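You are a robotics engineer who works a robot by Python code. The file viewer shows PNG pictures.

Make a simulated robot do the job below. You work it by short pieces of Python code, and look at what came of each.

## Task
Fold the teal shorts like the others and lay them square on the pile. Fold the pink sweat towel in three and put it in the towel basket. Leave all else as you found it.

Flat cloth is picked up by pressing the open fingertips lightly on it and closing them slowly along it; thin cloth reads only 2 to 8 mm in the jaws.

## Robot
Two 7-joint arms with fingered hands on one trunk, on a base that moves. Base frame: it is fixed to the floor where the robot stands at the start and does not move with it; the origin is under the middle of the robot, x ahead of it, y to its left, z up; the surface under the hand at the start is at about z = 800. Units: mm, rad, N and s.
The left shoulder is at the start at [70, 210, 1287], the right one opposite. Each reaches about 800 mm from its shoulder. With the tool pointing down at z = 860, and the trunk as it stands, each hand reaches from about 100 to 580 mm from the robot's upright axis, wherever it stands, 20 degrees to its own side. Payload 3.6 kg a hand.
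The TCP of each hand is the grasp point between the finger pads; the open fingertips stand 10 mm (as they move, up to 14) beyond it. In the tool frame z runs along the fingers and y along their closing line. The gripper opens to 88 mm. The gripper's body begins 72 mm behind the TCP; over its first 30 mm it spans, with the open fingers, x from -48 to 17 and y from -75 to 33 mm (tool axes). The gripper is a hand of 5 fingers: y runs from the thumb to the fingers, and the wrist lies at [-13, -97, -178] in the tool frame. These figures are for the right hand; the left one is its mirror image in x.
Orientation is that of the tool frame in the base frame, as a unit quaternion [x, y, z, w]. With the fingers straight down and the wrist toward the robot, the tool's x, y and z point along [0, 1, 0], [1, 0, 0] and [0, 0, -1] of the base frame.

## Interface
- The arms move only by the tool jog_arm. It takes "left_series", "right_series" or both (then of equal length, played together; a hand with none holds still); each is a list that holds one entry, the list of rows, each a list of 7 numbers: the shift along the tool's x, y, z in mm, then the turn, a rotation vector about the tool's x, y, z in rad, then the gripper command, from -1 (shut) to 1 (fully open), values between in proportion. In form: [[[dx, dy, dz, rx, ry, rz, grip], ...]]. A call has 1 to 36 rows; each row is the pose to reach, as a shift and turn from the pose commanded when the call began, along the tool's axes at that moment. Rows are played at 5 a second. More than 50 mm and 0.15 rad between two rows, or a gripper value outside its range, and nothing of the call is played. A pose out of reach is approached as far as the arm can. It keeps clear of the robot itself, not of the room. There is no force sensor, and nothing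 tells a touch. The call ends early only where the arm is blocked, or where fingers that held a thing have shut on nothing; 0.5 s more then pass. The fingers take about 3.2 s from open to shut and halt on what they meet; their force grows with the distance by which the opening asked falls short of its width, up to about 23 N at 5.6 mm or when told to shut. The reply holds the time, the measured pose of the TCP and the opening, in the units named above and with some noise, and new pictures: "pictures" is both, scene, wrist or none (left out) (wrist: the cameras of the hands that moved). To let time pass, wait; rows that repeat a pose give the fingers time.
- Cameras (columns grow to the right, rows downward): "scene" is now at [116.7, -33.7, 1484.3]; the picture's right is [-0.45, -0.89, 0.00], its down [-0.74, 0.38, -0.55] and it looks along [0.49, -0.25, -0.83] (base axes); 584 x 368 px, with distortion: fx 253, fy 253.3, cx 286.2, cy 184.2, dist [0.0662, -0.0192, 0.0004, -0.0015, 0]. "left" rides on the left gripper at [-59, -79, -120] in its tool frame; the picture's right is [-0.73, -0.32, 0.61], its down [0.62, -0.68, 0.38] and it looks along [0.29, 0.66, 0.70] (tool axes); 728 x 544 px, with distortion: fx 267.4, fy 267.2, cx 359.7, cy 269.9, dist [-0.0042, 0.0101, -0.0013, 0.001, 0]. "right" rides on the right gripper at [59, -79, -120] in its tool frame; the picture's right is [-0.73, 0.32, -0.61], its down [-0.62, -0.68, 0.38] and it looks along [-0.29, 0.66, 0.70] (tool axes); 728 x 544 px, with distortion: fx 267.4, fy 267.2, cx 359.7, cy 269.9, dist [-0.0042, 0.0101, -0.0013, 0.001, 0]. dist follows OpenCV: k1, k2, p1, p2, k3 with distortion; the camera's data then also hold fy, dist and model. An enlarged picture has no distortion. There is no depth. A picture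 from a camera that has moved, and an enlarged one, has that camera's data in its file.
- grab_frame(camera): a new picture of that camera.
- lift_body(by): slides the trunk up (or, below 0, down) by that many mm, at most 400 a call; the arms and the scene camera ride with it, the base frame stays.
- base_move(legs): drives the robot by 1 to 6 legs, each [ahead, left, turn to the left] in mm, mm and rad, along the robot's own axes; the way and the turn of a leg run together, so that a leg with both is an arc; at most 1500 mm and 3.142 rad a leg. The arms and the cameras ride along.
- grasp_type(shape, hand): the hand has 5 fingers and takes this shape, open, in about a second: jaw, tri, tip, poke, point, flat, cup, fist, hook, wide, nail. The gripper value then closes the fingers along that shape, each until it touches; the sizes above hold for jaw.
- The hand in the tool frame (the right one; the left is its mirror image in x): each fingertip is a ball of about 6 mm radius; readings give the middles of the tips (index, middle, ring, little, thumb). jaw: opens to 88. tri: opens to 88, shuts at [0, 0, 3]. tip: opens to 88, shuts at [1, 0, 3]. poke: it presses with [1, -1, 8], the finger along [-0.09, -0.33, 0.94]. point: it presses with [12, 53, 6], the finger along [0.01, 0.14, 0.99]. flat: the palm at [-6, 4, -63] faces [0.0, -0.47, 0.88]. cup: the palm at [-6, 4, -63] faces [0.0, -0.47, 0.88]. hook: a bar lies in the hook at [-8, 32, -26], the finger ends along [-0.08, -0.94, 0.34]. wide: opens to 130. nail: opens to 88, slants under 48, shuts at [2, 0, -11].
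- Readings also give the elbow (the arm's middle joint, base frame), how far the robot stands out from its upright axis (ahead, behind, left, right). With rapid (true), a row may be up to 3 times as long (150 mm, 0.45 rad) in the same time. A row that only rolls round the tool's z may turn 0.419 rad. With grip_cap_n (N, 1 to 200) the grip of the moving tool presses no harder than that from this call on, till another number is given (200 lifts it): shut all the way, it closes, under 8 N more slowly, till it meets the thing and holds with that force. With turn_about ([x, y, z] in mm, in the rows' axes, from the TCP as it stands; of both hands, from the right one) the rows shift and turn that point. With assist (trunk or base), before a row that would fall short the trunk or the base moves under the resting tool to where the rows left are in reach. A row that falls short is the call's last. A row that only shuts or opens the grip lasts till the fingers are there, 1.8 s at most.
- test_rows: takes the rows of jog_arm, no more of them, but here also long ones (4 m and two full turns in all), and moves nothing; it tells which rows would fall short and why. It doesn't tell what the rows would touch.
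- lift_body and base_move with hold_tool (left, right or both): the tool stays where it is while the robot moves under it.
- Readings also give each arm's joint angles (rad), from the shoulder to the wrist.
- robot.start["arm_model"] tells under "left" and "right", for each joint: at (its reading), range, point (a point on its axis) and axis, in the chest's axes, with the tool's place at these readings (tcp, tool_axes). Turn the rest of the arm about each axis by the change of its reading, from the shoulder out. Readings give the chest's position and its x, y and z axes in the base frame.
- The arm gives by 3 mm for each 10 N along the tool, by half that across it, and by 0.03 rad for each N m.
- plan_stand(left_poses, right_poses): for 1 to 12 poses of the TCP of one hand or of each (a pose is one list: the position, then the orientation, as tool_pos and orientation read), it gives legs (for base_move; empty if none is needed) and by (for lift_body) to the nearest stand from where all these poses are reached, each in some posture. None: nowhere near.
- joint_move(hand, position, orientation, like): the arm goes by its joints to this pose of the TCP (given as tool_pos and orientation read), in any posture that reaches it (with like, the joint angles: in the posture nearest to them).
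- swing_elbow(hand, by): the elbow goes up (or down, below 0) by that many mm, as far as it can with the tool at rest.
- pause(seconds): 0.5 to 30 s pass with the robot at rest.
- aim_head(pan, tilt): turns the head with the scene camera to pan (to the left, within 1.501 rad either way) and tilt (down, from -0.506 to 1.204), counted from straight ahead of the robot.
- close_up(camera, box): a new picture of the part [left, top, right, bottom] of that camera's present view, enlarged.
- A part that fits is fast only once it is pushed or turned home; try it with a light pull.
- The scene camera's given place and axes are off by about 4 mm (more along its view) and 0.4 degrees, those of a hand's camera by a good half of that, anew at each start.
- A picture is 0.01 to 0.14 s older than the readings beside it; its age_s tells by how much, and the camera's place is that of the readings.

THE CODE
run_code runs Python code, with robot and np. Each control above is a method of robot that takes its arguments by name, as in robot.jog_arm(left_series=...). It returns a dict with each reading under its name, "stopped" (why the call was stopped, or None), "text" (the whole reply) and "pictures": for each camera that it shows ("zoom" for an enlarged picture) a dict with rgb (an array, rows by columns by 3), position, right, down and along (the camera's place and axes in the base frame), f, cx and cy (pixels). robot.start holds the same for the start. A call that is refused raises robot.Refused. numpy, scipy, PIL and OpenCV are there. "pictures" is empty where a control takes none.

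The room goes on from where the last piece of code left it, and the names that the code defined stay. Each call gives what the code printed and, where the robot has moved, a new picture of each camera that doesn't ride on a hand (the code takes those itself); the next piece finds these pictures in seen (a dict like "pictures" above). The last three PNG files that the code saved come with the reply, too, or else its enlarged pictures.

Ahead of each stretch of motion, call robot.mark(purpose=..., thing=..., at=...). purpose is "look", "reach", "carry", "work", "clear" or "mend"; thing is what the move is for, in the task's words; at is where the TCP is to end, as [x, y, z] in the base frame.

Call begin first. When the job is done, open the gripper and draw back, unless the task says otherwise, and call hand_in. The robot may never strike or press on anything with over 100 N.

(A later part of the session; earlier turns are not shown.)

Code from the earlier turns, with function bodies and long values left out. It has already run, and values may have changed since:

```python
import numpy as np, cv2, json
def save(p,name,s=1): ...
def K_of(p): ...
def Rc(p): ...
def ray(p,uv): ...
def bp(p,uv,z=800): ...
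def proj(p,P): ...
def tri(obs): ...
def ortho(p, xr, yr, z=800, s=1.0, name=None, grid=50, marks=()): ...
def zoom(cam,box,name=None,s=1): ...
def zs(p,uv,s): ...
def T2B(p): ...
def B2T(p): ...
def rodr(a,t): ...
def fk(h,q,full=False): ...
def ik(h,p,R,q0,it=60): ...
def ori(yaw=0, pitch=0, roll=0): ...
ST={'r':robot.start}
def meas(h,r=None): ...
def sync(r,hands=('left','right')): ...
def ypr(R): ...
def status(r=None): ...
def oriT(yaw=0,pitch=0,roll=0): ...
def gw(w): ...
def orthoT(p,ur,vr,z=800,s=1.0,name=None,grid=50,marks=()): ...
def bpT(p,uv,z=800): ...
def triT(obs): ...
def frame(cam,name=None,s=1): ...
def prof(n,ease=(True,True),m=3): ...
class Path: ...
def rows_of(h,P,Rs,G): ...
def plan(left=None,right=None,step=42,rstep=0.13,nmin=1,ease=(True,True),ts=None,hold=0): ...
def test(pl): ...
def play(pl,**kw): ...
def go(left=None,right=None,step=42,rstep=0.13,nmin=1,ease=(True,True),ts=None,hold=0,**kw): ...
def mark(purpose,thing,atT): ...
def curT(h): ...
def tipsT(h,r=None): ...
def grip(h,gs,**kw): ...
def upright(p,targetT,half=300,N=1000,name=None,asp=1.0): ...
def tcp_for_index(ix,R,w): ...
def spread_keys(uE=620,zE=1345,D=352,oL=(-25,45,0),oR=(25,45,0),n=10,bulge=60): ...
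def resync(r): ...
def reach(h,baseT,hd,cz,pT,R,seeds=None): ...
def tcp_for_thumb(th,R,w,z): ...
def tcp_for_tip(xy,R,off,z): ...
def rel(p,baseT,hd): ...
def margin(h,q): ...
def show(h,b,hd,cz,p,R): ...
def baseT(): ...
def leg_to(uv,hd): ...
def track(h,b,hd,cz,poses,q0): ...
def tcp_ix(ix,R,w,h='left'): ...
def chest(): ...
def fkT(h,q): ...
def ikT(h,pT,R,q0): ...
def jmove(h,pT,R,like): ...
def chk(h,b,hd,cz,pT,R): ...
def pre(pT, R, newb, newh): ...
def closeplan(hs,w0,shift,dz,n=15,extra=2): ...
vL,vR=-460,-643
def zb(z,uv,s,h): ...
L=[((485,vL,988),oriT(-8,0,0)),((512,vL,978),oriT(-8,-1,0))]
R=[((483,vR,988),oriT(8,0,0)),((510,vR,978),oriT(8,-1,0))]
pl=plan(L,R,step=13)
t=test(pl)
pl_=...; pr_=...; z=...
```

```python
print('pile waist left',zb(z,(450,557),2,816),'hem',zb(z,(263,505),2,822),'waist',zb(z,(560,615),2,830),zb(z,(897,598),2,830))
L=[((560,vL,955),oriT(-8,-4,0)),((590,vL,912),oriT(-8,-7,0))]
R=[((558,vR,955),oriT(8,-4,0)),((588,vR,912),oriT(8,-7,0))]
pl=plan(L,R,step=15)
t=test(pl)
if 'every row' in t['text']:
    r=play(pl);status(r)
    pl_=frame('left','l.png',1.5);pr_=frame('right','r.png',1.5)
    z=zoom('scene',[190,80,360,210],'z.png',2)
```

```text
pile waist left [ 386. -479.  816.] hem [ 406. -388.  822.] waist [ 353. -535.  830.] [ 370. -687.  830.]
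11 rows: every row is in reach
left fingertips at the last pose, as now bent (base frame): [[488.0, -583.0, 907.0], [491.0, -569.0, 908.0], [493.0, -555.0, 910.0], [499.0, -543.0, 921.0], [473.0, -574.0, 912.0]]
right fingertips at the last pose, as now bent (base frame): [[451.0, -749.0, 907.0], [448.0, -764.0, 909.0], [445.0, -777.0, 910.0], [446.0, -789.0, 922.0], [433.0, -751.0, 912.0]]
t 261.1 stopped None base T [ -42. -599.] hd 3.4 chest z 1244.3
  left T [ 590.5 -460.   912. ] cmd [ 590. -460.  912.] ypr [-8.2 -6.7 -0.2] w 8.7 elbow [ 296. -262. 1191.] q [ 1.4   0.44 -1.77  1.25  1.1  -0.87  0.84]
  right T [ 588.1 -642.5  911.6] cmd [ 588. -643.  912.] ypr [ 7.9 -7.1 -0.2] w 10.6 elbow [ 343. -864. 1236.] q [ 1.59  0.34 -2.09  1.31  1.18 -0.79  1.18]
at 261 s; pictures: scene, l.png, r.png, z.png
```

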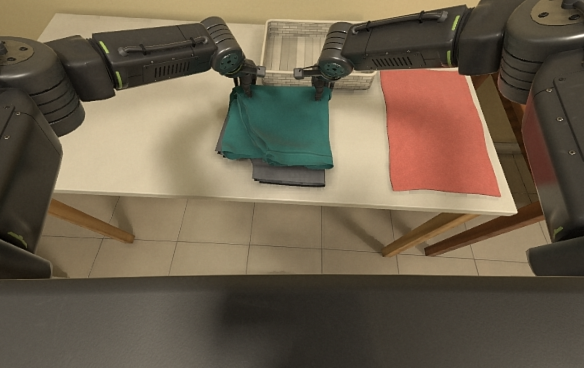

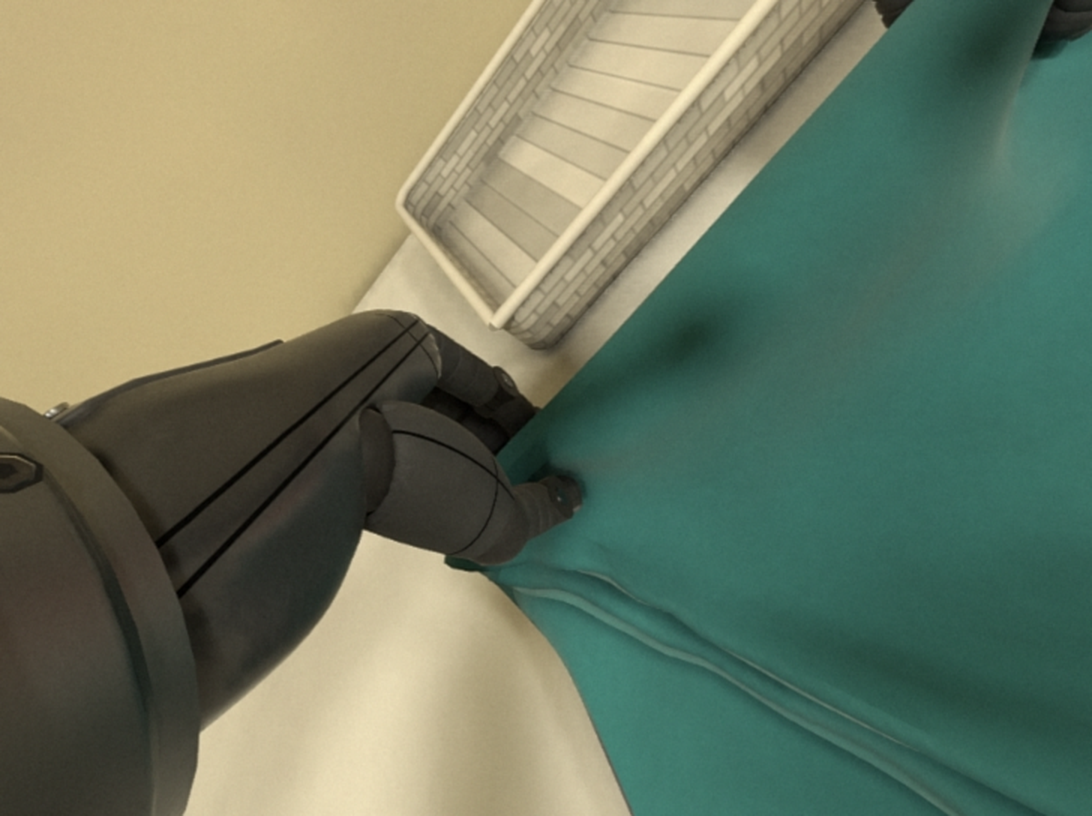

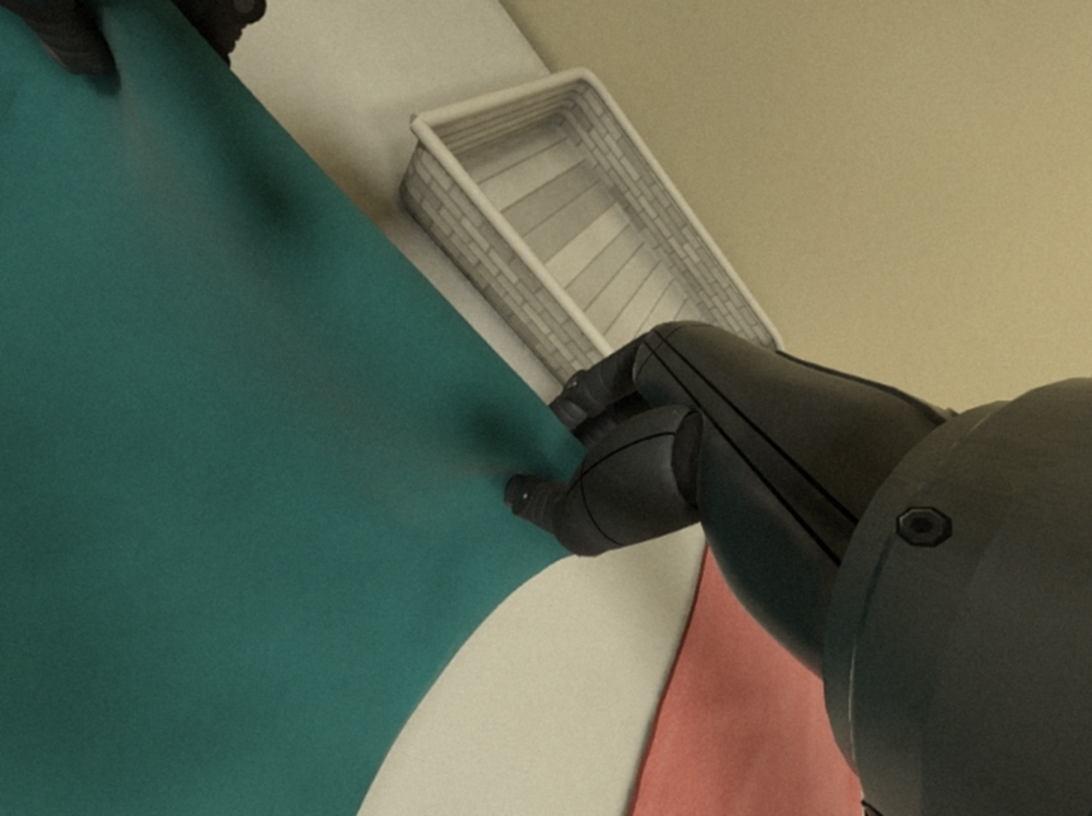

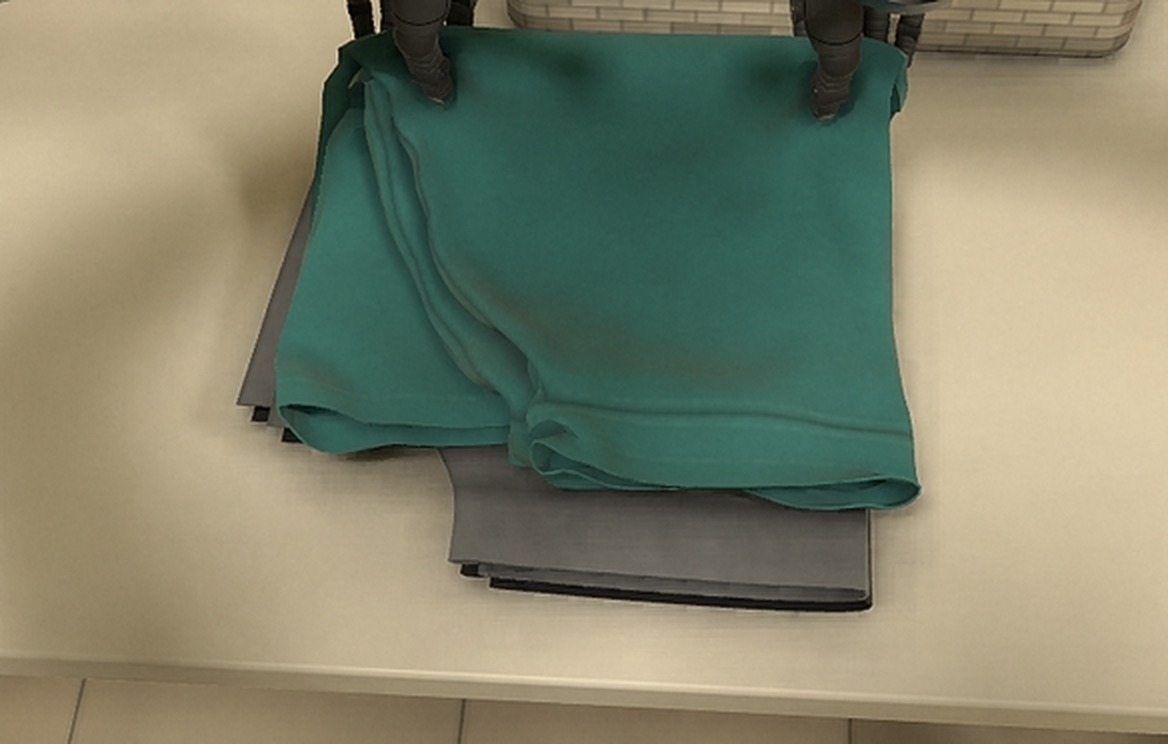

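```python
print('pile right',zb(z,(869,590),2,816),zb(z,(869,520),2,816),'teal right',zb(z,(920,490),2,835),zb(z,(897,350),2,835))
print('teal waist',zb(z,(700,487),2,835),'hem',zb(z,(280,408),2,835),zb(z,(330,453),2,818),'pile hem',zb(z,(238,403),2,812))
z2=zoom('scene',[240,135,340,190],'z2.png',2)
```

```text
pile right [ 382. -676.  816.] [ 419. -677.  816.] teal right [ 426. -698.  835.] [ 505. -689.  835.]
teal waist [ 422. -595.  835.] hem [ 454. -391.  835.] [ 440. -414.  818.] pile hem [ 470. -361.  812.]
at 261 s; pictures: z2.png
```

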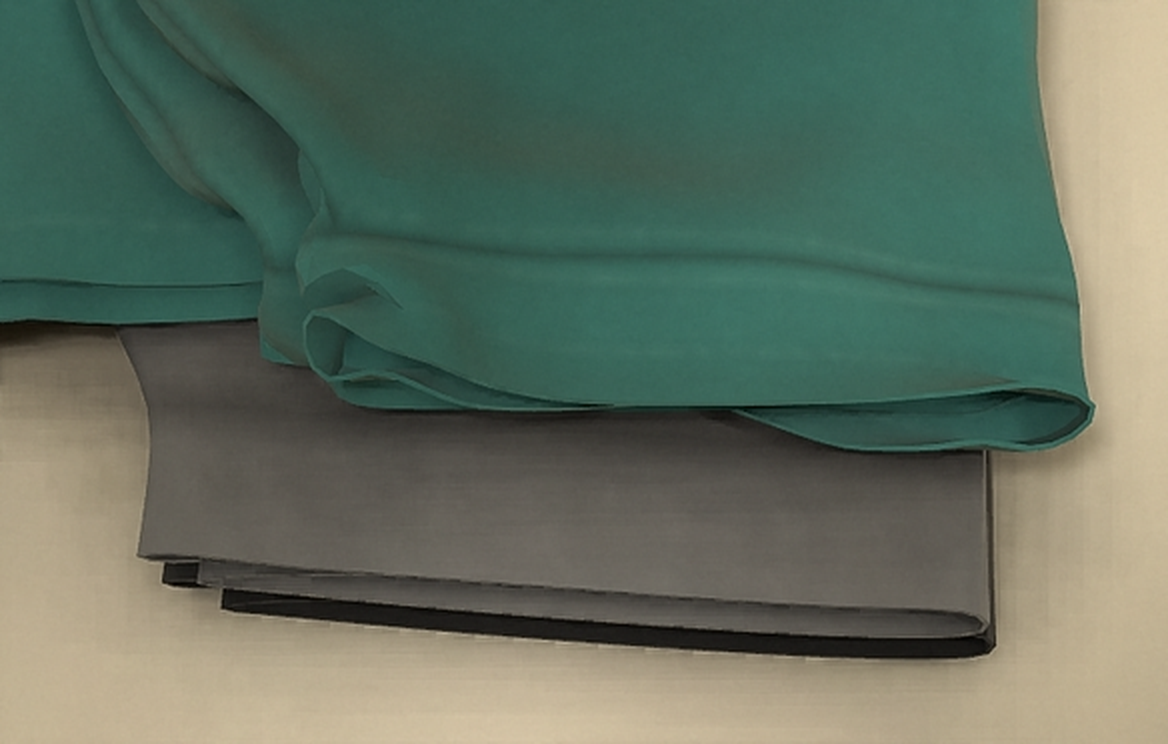

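```python
vL,vR=-445,-628
L=[((545,vL-10,985),oriT(-8,-3,0)),((465,vL-3,1062),oriT(-8,3,0)),((392,vL,1085),oriT(-8,7,0))]
R=[((543,vR-10,985),oriT(8,-3,0)),((463,vR-3,1062),oriT(8,3,0)),((390,vR,1085),oriT(8,7,0))]
pl=plan(L,R,step=24)
t=test(pl)
if 'every row' in t['text']:
    mark('mend','teal shorts',(614,-445,838))
    r=play(pl);status(r)
    pl_=frame('left','l.png',1.5);pr_=frame('right','r.png',1.5)
    z=zoom('scene',[190,80,360,230],'z.png',2)
```

```text
16 rows: every row is in reach
left fingertips at the last pose, as now bent (base frame): [[298.0, -526.0, 1084.0], [301.0, -512.0, 1083.0], [303.0, -498.0, 1085.0], [306.0, -485.0, 1096.0], [282.0, -517.0, 1083.0]]
right fingertips at the last pose, as now bent (base frame): [[261.0, -692.0, 1083.0], [258.0, -707.0, 1084.0], [255.0, -720.0, 1085.0], [253.0, -731.0, 1097.0], [243.0, -694.0, 1083.0]]
t 264.7 stopped None base T [ -42. -599.] hd 3.4 chest z 1242.6
  left T [ 392.1 -444.3 1083.8] cmd [ 392. -445. 1085.] ypr [-7.9  7.  -0.1] w 8.7 elbow [ 196. -135. 1280.] q [ 1.79  0.97 -1.78  2.44  0.87 -1.28  1.43]
  right T [ 390.  -626.4 1085. ] cmd [ 390. -628. 1085.] ypr [ 8.   6.8 -0.2] w 10.6 elbow [ 289. -913. 1388.] q [ 2.17  0.5  -2.11  2.39  0.97 -1.23  1.96]
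at 266 s; pictures: scene, l.png, r.png, z.png
```

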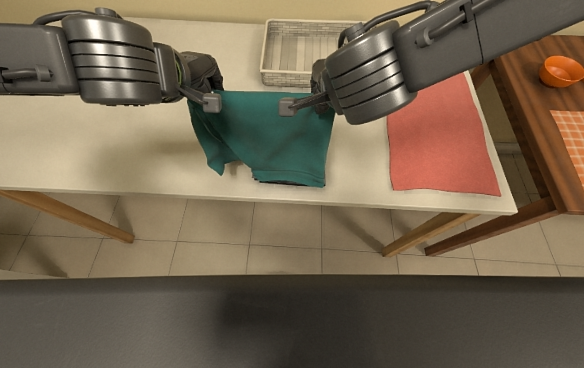

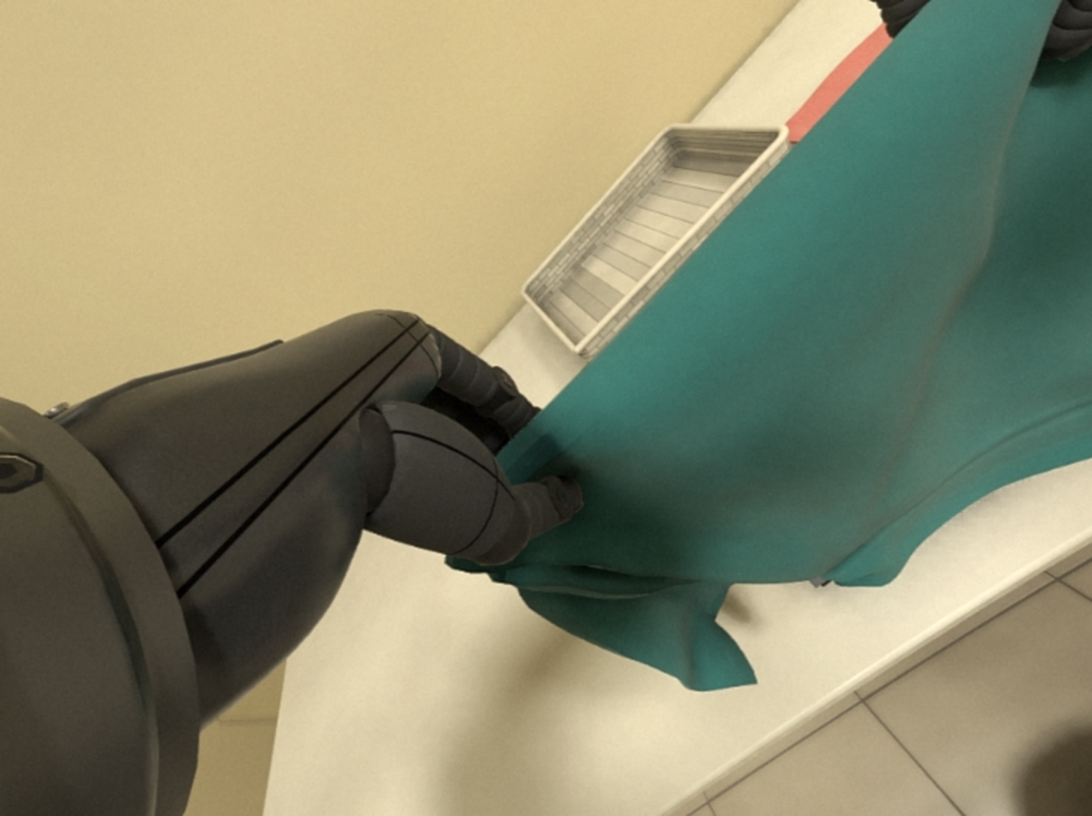

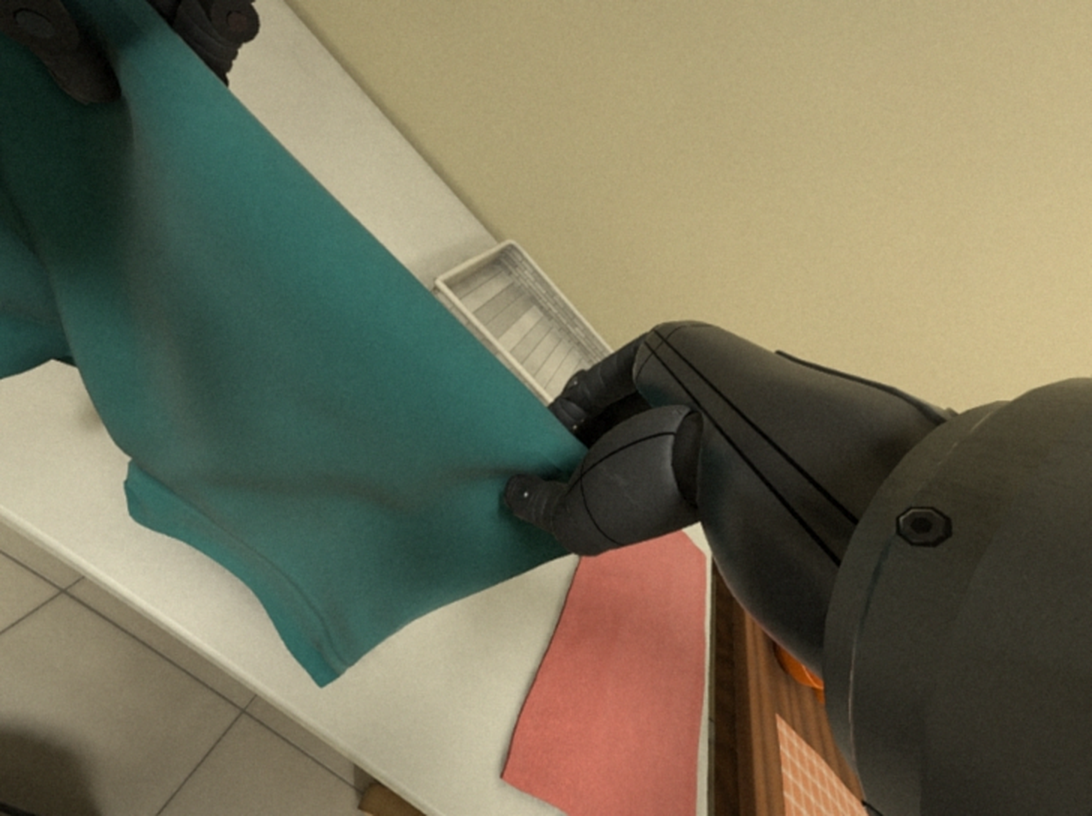

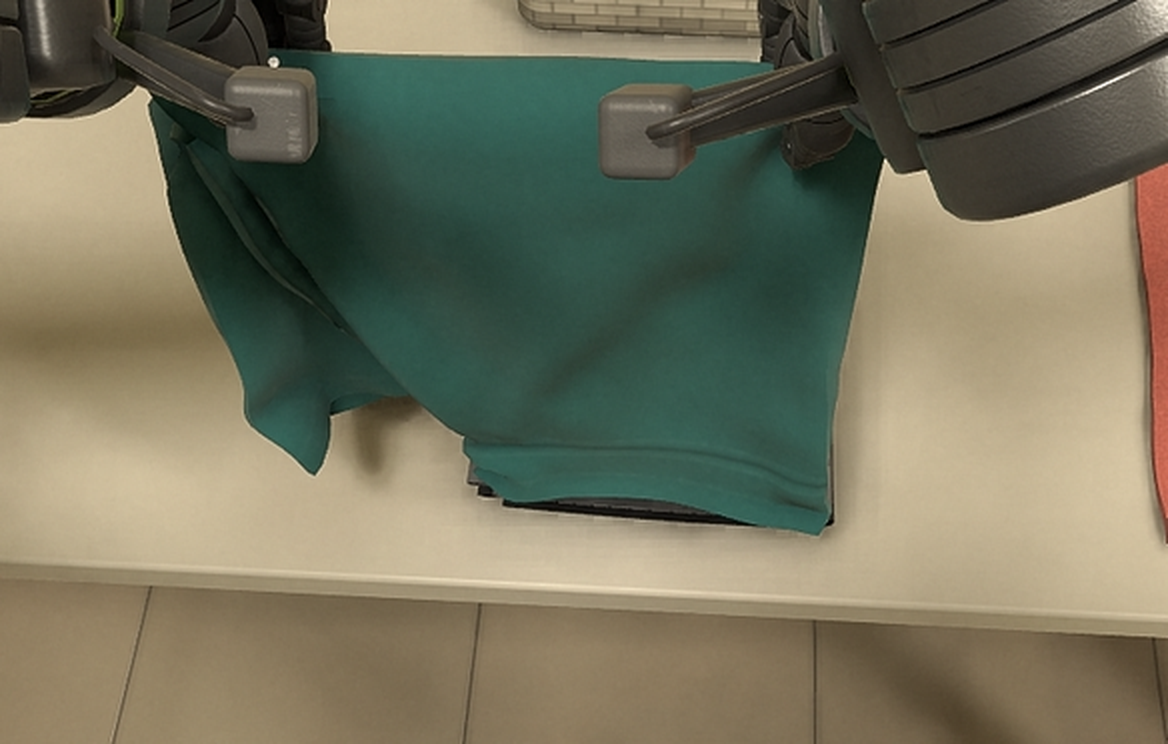

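```python
b,h=baseT()
r=robot.base_move(legs=[leg_to((b[0]-100,b[1]),h)]);ST['r']=r;resync(r)
cL,cR=curT('left'),curT('right')
L=[((cL[0]-4,vL,1002),oriT(-8,2,0))];R=[((cL[0]-6,vR,1002),oriT(8,2,0))]
pl=plan(L,R,step=22)
t=test(pl)
if 'every row' in t['text']:
    r=play(pl);status(r)
    pl_=frame('left','l.png',1.5);pr_=frame('right','r.png',1.5)
    z=zoom('scene',[190,80,360,230],'z.png',2)
```

```text
t 268.7 stopped None base T [-142. -602.] hd 3.3 chest z 1242.5
  left T [ 291.9 -444.8 1084.5] cmd [ 291.9 -444.8 1084.5] ypr [-7.9  7.  -0.1] w 8.7 elbow [  96. -136. 1280.] q [ 1.79  0.97 -1.77  2.44  0.87 -1.28  1.42]
  right T [ 289.6 -627.4 1084.7] cmd [ 289.6 -627.4 1084.7] ypr [ 8.1  6.9 -0.3] w 9.1 elbow [ 189. -914. 1388.] q [ 2.17  0.5  -2.11  2.39  0.97 -1.24  1.96]
7 rows: every row is in reach
left fingertips at the last pose, as now bent (base frame): [[196.0, -505.0, 999.0], [199.0, -491.0, 1000.0], [201.0, -477.0, 1002.0], [205.0, -464.0, 1013.0], [180.0, -496.0, 1001.0]]
right fingertips at the last pose, as now bent (base frame): [[159.0, -670.0, 998.0], [156.0, -684.0, 999.0], [152.0, -698.0, 1001.0], [150.0, -711.0, 1013.0], [141.0, -672.0, 1001.0]]
t 270.7 stopped None base T [-142. -602.] hd 3.3 chest z 1242.6
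  left T [ 287.5 -445.2 1001.8] cmd [ 287.9 -445.  1002. ] ypr [-8.1  2.3 -0.1] w 8.7 elbow [ 109. -143. 1241.] q [ 1.61  0.93 -1.87  2.38  0.68 -1.22  1.47]
  right T [ 285.9 -627.7 1001.6] cmd [ 285.9 -628.  1002. ] ypr [ 8.2  1.9 -0.1] w 9.1 elbow [ 218. -898. 1337.] q [ 1.96  0.44 -2.21  2.33  0.79 -1.21  2.04]
at 272 s; pictures: scene, l.png, r.png, z.png
```

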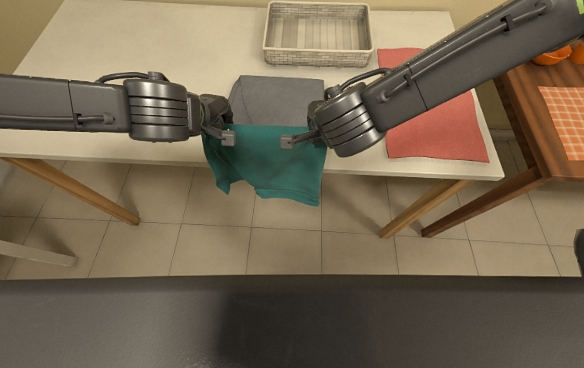

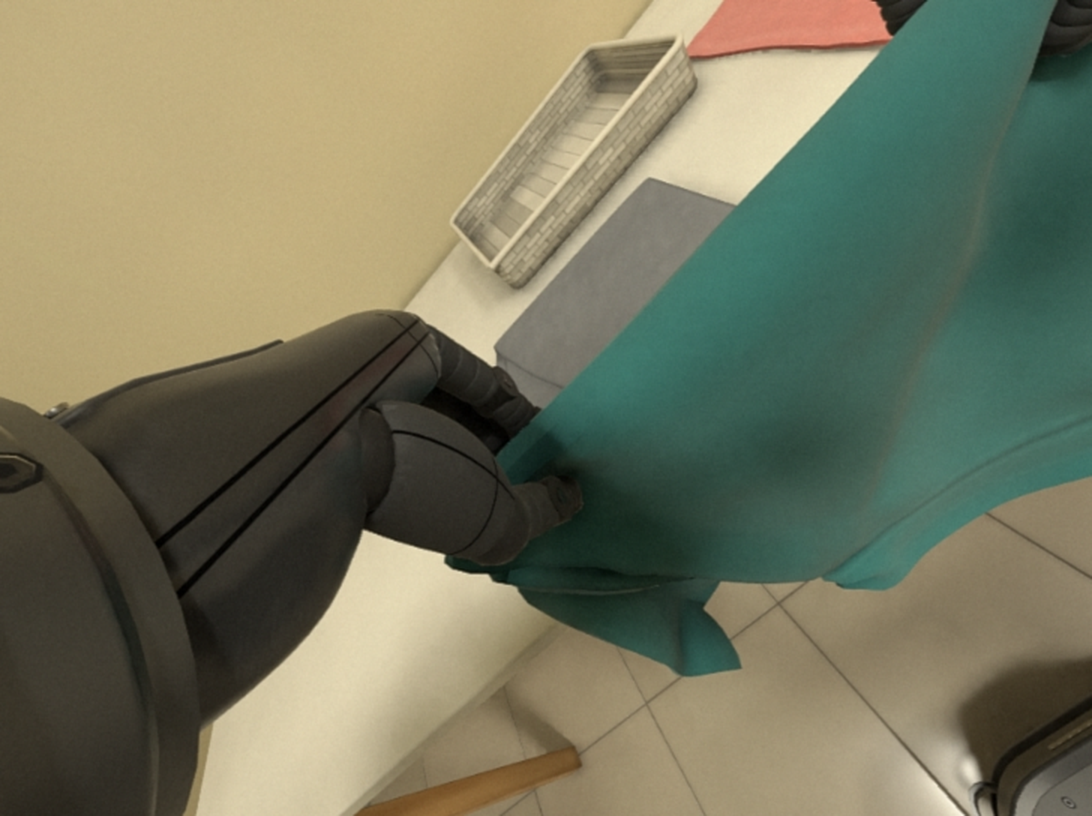

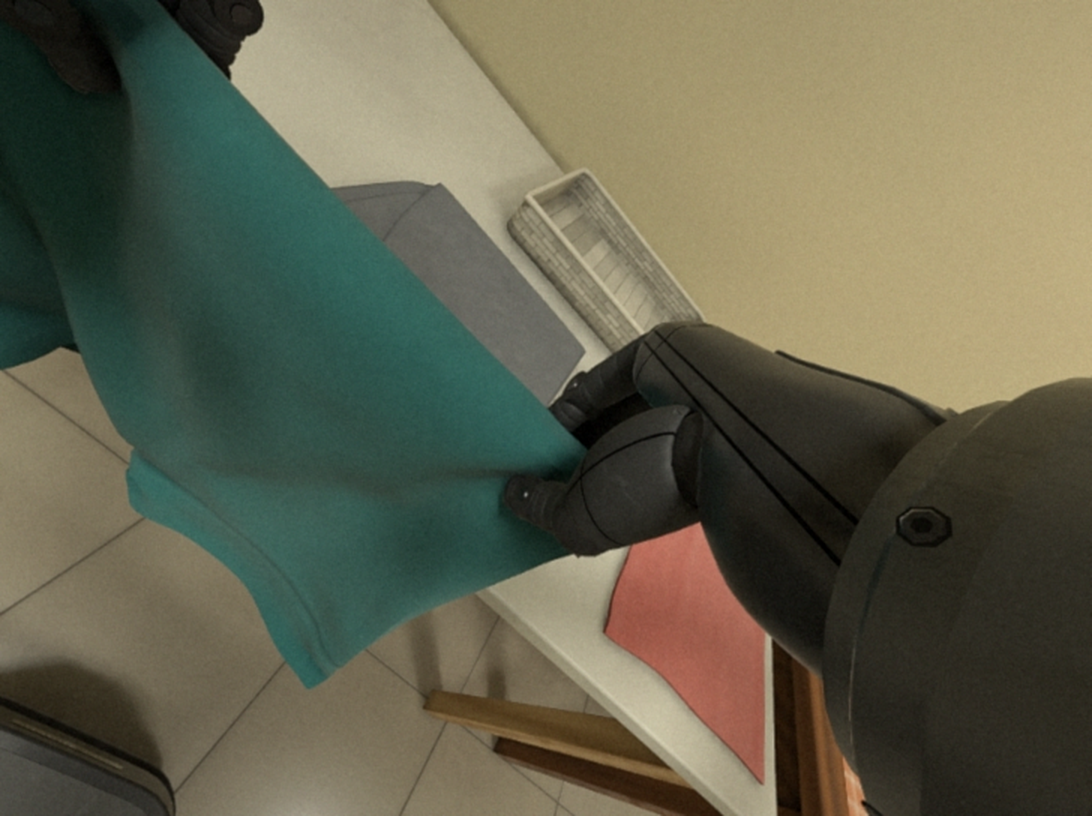

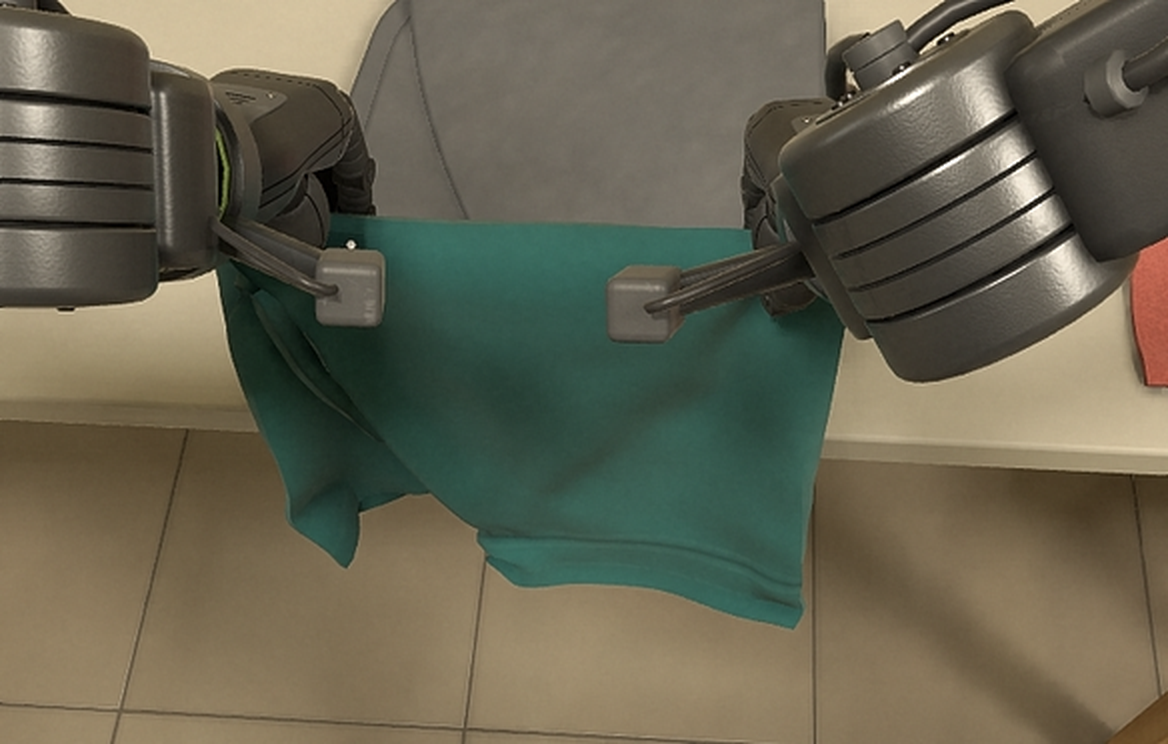

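```python
print('pile FL',triT([zs(pl_,(497,348),1.5),zs(pr_,(441,185),1.5)]),'FR',triT([zs(pl_,(650,178),1.5),zs(pr_,(584,350),1.5)]))
TW=dict(s=frame('scene'),l=pl_,r=pr_)
L=[((cL[0]-4,vL,972),oriT(-8,0,0))];R=[((cL[0]-6,vR,972),oriT(8,0,0))]
pl=plan(L,R,step=22)
t=test(pl)
if 'every row' in t['text']:
    r=play(pl)
    b,h=baseT()
    r=robot.base_move(legs=[leg_to((b[0]+130,b[1]),h)]);ST['r']=r;resync(r)
    pl_=frame('left','l.png',1.5);pr_=frame('right','r.png',1.5)
    z=zoom('scene',[190,100,360,250],'z.png',2)
```

```text
pile FL (array([ 639.9, -406.1,  831.3]), [0.0, 0.0]) FR (array([ 593.5, -660.5,  859.7]), [0.6, 0.6])
2 rows: every row is in reach
left fingertips at the last pose, as now bent (base frame): [[196.0, -505.0, 968.0], [199.0, -491.0, 969.0], [201.0, -477.0, 971.0], [205.0, -464.0, 982.0], [180.0, -496.0, 971.0]]
right fingertips at the last pose, as now bent (base frame): [[159.0, -670.0, 968.0], [156.0, -684.0, 970.0], [152.0, -698.0, 971.0], [151.0, -710.0, 983.0], [141.0, -672.0, 971.0]]
t 275.6 stopped None base T [ -10. -595.] hd 3.4 chest z 1241.1
  left T [ 418.1 -444.9  971. ] cmd [ 418.1 -444.9  971. ] ypr [-8.1 -0.1 -0.1] w 8.7 elbow [ 245. -148. 1231.] q [ 1.57  0.9  -1.92  2.33  0.65 -1.18  1.48]
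  right T [ 416.2 -627.7  971. ] cmd [ 416.2 -627.7  971. ] ypr [ 8.2 -0.2 -0. ] w 9.1 elbow [ 356. -894. 1315.] q [ 1.89  0.43 -2.24  2.28  0.75 -1.18  2.04]
at 276 s; pictures: scene, l.png, r.png, z.png
```

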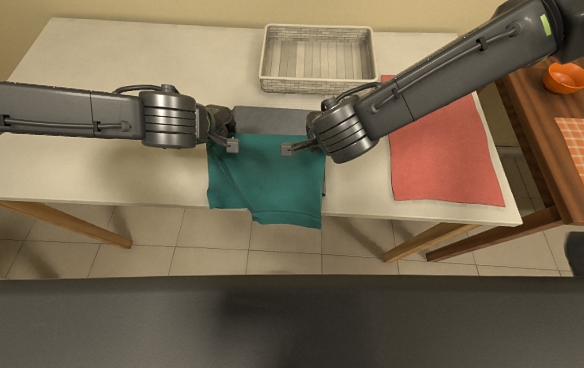

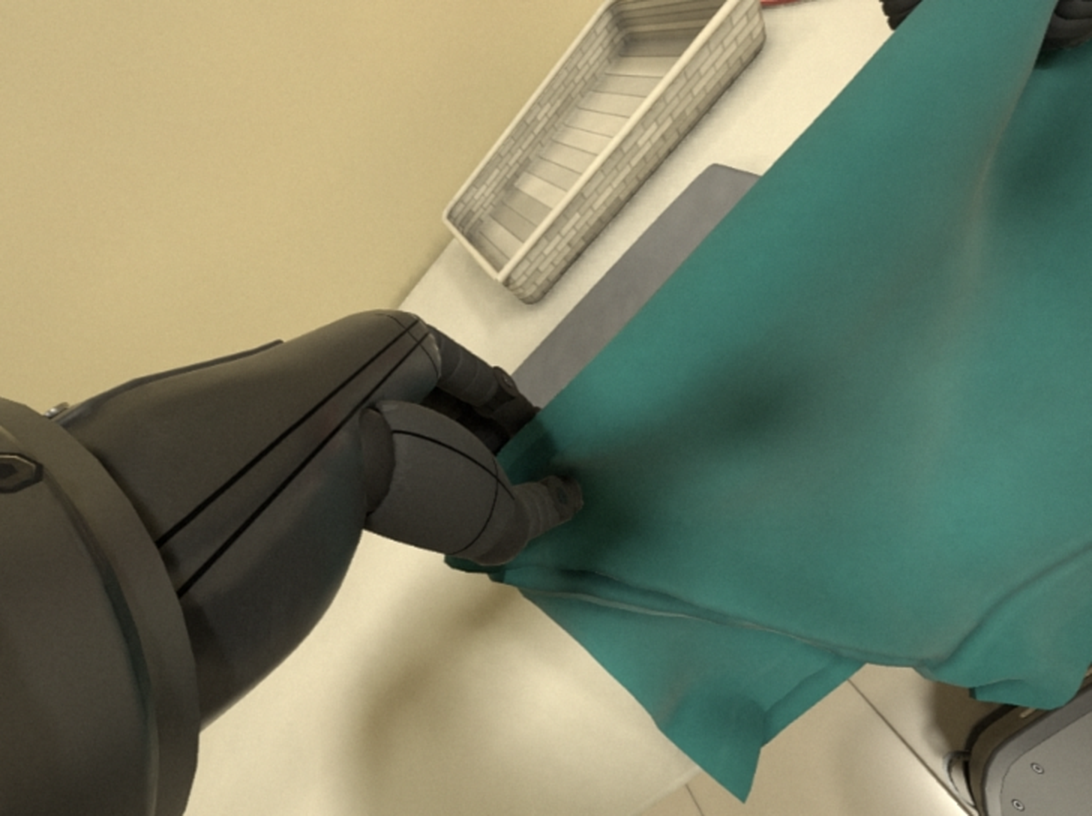

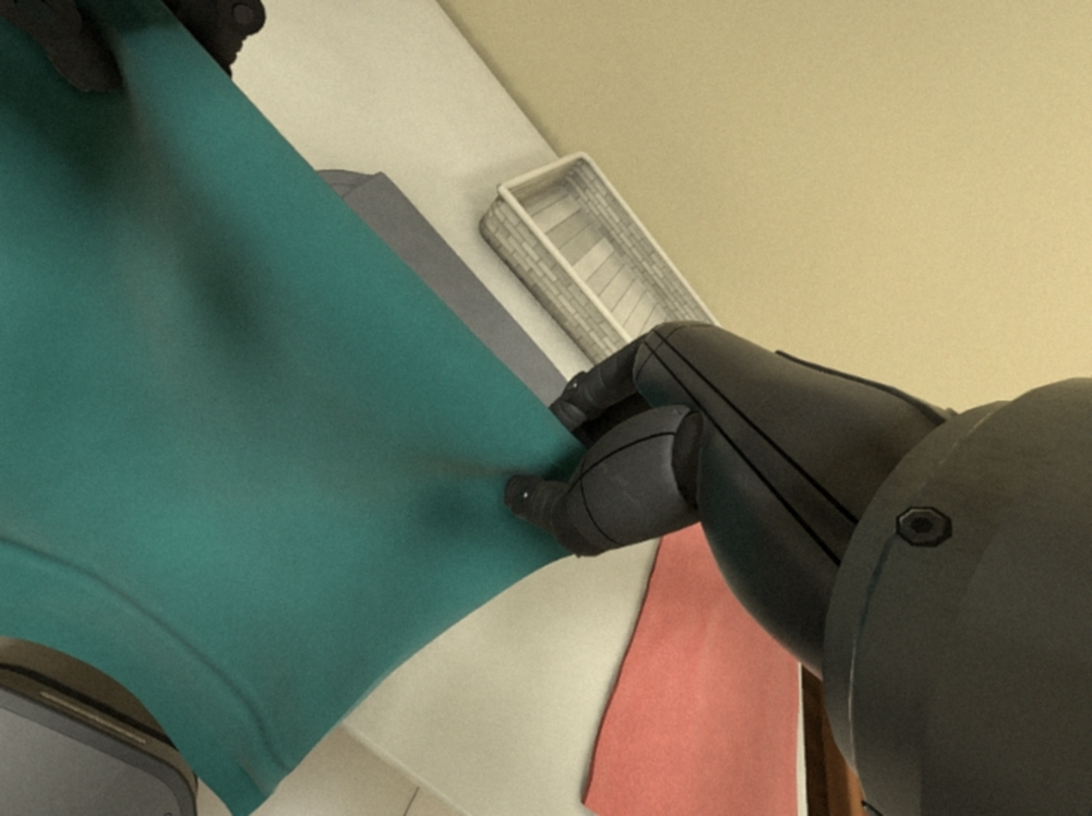

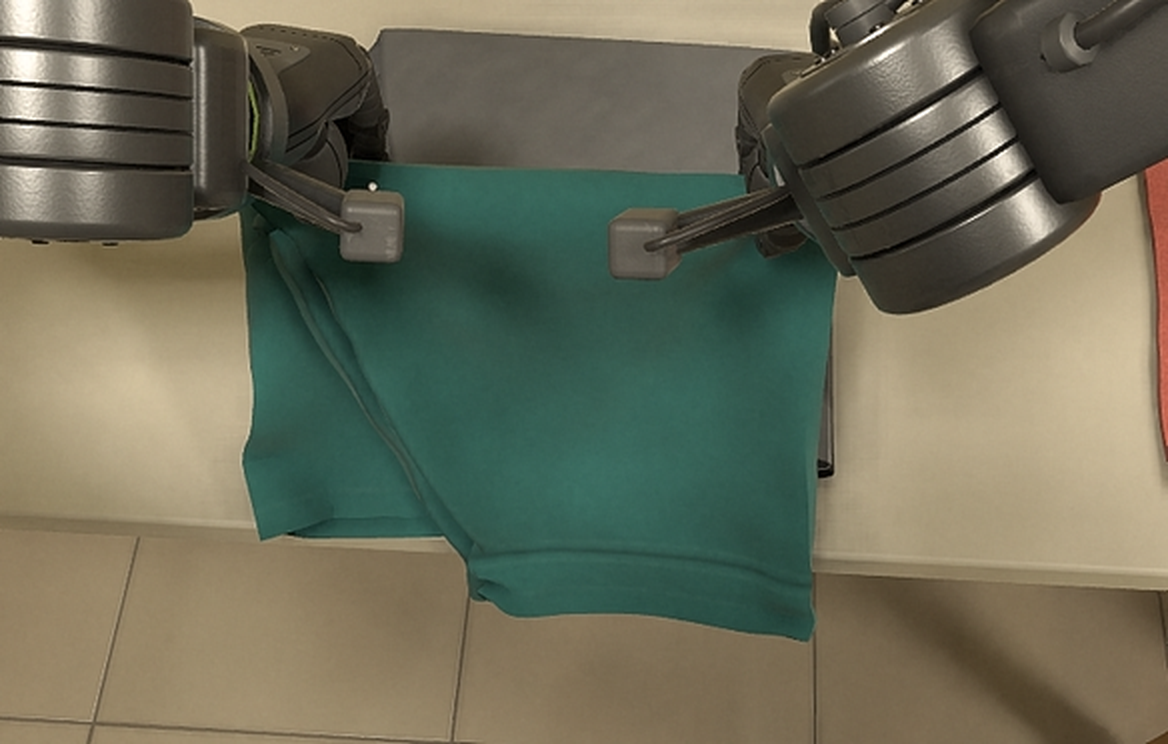

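```python
print('pile FL',triT([zs(TW['l'],(497,348),1.5),zs(TW['r'],(441,185),1.5),zs(pr_,(383,174),1.5),zs(z,(381,30),2)]))
print('pile FR',triT([zs(TW['l'],(650,178),1.5),zs(TW['r'],(584,350),1.5),zs(pl_,(715,164),1.5)]))
for h in (816,826): print(h,zb(TW['l'],(650,178),1.5,h),zb(TW['r'],(584,350),1.5,h),zb(pl_,(715,164),1.5,h),'|',zb(TW['l'],(497,348),1.5,h),zb(TW['r'],(441,185),1.5,h),zb(pr_,(383,174),1.5,h),zb(z,(381,30),2,h))
L=[((490,vL-2,962),oriT(-8,-3,0)),((550,vL-3,930),oriT(-8,-6,0)),((592,vL-3,885),oriT(-8,-9,0))]
R=[((488,vR-2,962),oriT(8,-3,0)),((548,vR-3,930),oriT(8,-6,0)),((590,vR-3,885),oriT(8,-9,0))]
pl=plan(L,R,step=16)
t=test(pl)
if 'every row' in t['text']:
    mark('carry','teal shorts',(614,-448,840))
    r=play(pl);status(r)
    pl_=frame('left','l.png',1.5);pr_=frame('right','r.png',1.5)
    z=zoom('scene',[190,80,360,215],'z.png',2)
```

```text
pile FL (array([ 653.5, -400.5,  823.1]), [3.0, 0.6, 0.7, 3.0])
pile FR (array([ 613.2, -666.2,  848.3]), [2.3, 2.6, 2.4])
816 [ 662. -689.  816.] [ 659. -674.  816.] [ 655. -690.  816.] | [ 664. -402.  816.] [ 664. -397.  816.] [ 661. -395.  816.] [ 662. -395.  816.]
826 [ 647. -683.  826.] [ 644. -671.  826.] [ 643. -683.  826.] | [ 648. -405.  826.] [ 648. -403.  826.] [ 649. -402.  826.] [ 653. -398.  826.]
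17 rows: every row is in reach
left fingertips at the last pose, as now bent (base frame): [[491.0, -572.0, 880.0], [494.0, -558.0, 882.0], [496.0, -544.0, 884.0], [502.0, -532.0, 895.0], [475.0, -564.0, 886.0]]
right fingertips at the last pose, as now bent (base frame): [[454.0, -738.0, 880.0], [451.0, -752.0, 882.0], [447.0, -765.0, 883.0], [448.0, -777.0, 895.0], [436.0, -739.0, 885.0]]
t 279.3 stopped None base T [ -10. -595.] hd 3.4 chest z 1241.1
  left T [ 590.8 -448.2  885.4] cmd [ 592. -448.  885.] ypr [-8.1 -9.2  0.1] w 8.7 elbow [ 320. -250. 1193.] q [ 1.43  0.48 -1.89  1.34  1.11 -0.83  0.92]
  right T [ 588.4 -630.6  885.4] cmd [ 590. -631.  885.] ypr [ 8.1 -9.   0.1] w 9.1 elbow [ 373. -858. 1229.] q [ 1.58  0.32 -2.15  1.37  1.15 -0.78  1.29]
at 279 s; pictures: scene, l.png, r.png, z.png
```

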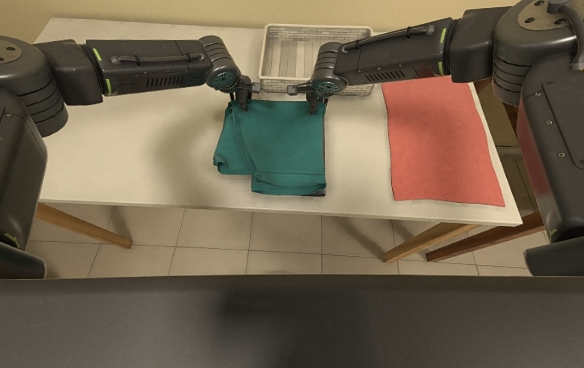

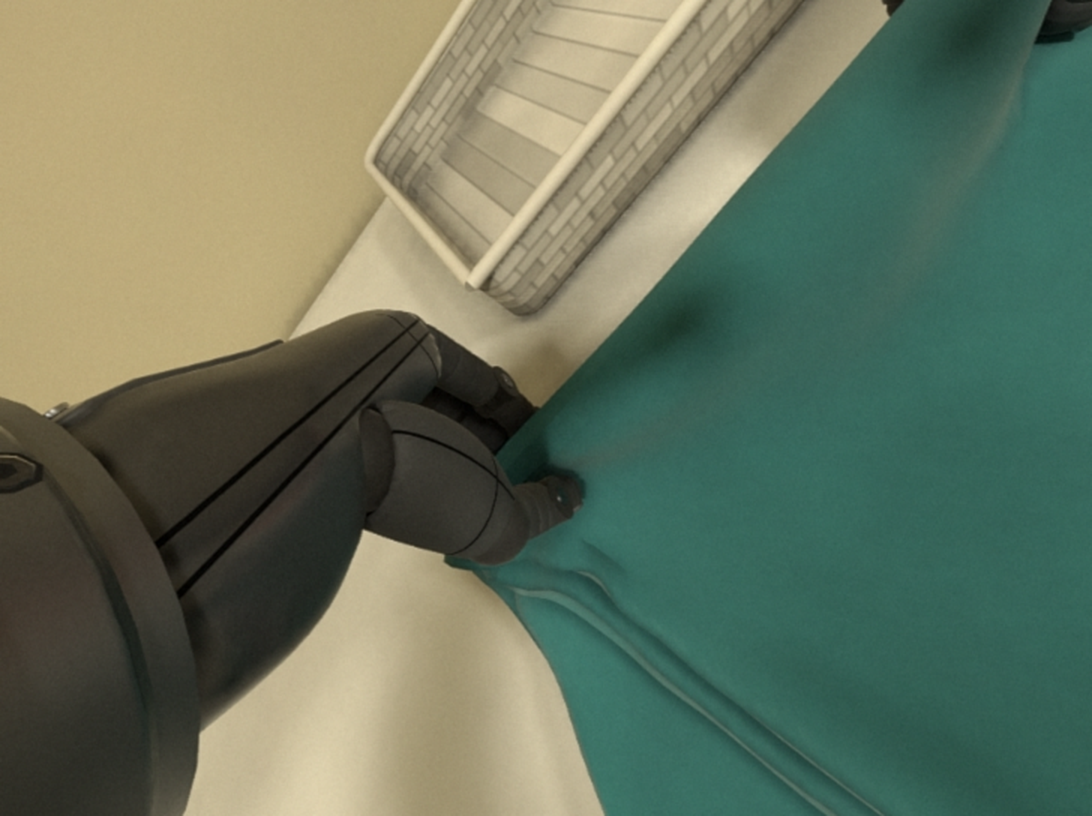

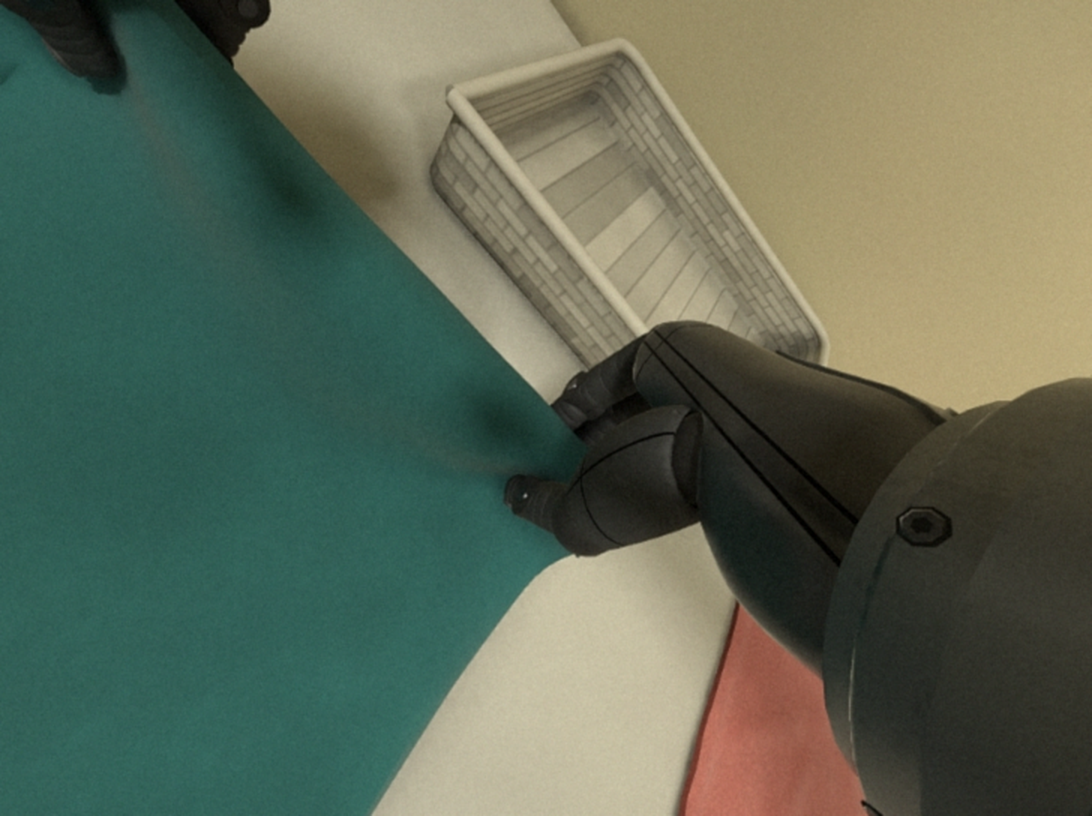

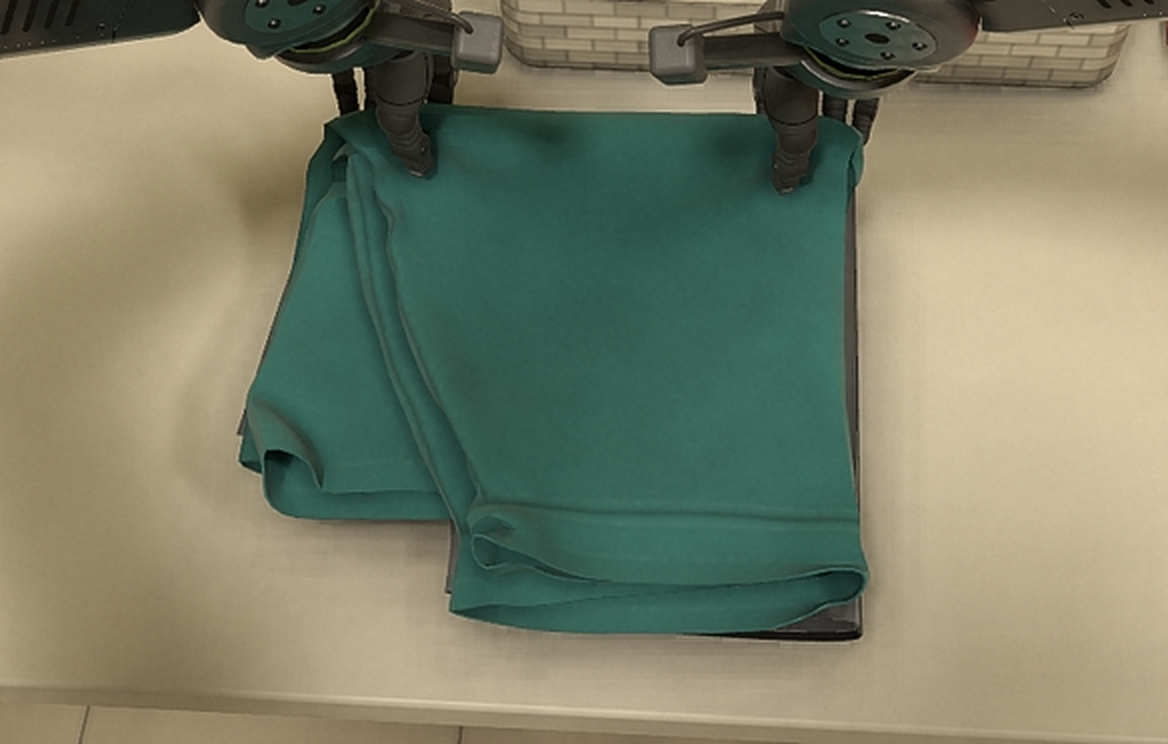

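```python
RL2=oriT(-8,-10,0);RR2=oriT(8,-10,0)
L=[((605,vL-6,858),RL2),((611,vL-7,838),RL2)]
R=[((604,vR-6,858),RR2),((610,vR-7,838),RR2)]
pl=plan(L,R,step=13)
t=test(pl)
if 'every row' in t['text']:
    r=play(pl);status(r)
    mark('clear','teal shorts',(600,-430,930))
    L=[((619,vL-8,839),RL2,gw(28)),((632,vL-10,841),RL2,gw(58)),((633,vL-10,872),oriT(-8,-6,0),gw(62)),((610,vL+10,935),oriT(-8,2,0),gw(62))]
    R=[((618,vR-6,839),RR2,gw(28)),((631,vR-4,841),RR2,gw(58)),((632,vR-4,872),oriT(8,-6,0),gw(62)),((610,vR-30,935),oriT(8,2,0),gw(62))]
    pl=plan(L,R,step=30,ts=[0.25,0.55,0.76,1.0],nmin=19,ease=(False,True))
    t=test(pl)
    if 'every row' in t['text']:
        r=play(pl);status(r)
    pl_=frame('left','l.png',1.5);pr_=frame('right','r.png',1.5)
    z=zoom('scene',[190,80,360,215],'z.png',2)
```

```text
8 rows: every row is in reach
left fingertips at the last pose, as now bent (base frame): [[509.0, -580.0, 833.0], [512.0, -566.0, 834.0], [514.0, -552.0, 837.0], [520.0, -540.0, 848.0], [493.0, -572.0, 839.0]]
right fingertips at the last pose, as now bent (base frame): [[472.0, -746.0, 833.0], [470.0, -760.0, 835.0], [466.0, -773.0, 836.0], [467.0, -786.0, 848.0], [455.0, -748.0, 839.0]]
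t 281.5 stopped None base T [ -10. -595.] hd 3.4 chest z 1242.3
  left T [ 609.8 -452.1  846.4] cmd [ 611. -452.  838.] ypr [-8.  -9.5 -0.1] w 9.1 elbow [ 327. -285. 1165.] q [ 1.34  0.36 -1.89  1.08  1.19 -0.74  0.78]
  right T [ 607.8 -634.3  845.6] cmd [ 610. -635.  838.] ypr [ 8.4 -9.7  0.4] w 9.9 elbow [ 373. -837. 1191.] q [ 1.45  0.25 -2.13  1.12  1.22 -0.7   1.12]
19 rows: every row is in reach
left fingertips at the last pose, as now bent (base frame): [[513.0, -564.0, 932.0], [516.0, -550.0, 933.0], [518.0, -535.0, 935.0], [521.0, -523.0, 946.0], [496.0, -555.0, 935.0]]
right fingertips at the last pose, as now bent (base frame): [[467.0, -768.0, 932.0], [465.0, -782.0, 933.0], [462.0, -797.0, 935.0], [460.0, -809.0, 947.0], [450.0, -770.0, 935.0]]
t 285.9 stopped None base T [ -10. -595.] hd 3.4 chest z 1242.3
  left T [ 608.8 -435.2  935.5] cmd [ 610. -435.  935.] ypr [-7.9  1.8 -0. ] w 60.4 elbow [ 306. -220. 1213.] q [ 1.5   0.59 -1.88  1.5   0.9  -0.78  1.08]
  right T [ 609.3 -657.6  936.3] cmd [ 610. -658.  935.] ypr [8.2 2.1 0.1] w 61.2 elbow [ 362. -904. 1246.] q [ 1.63  0.47 -2.08  1.55  0.86 -0.82  1.44]
at 286 s; pictures: scene, l.png, r.png, z.png
```

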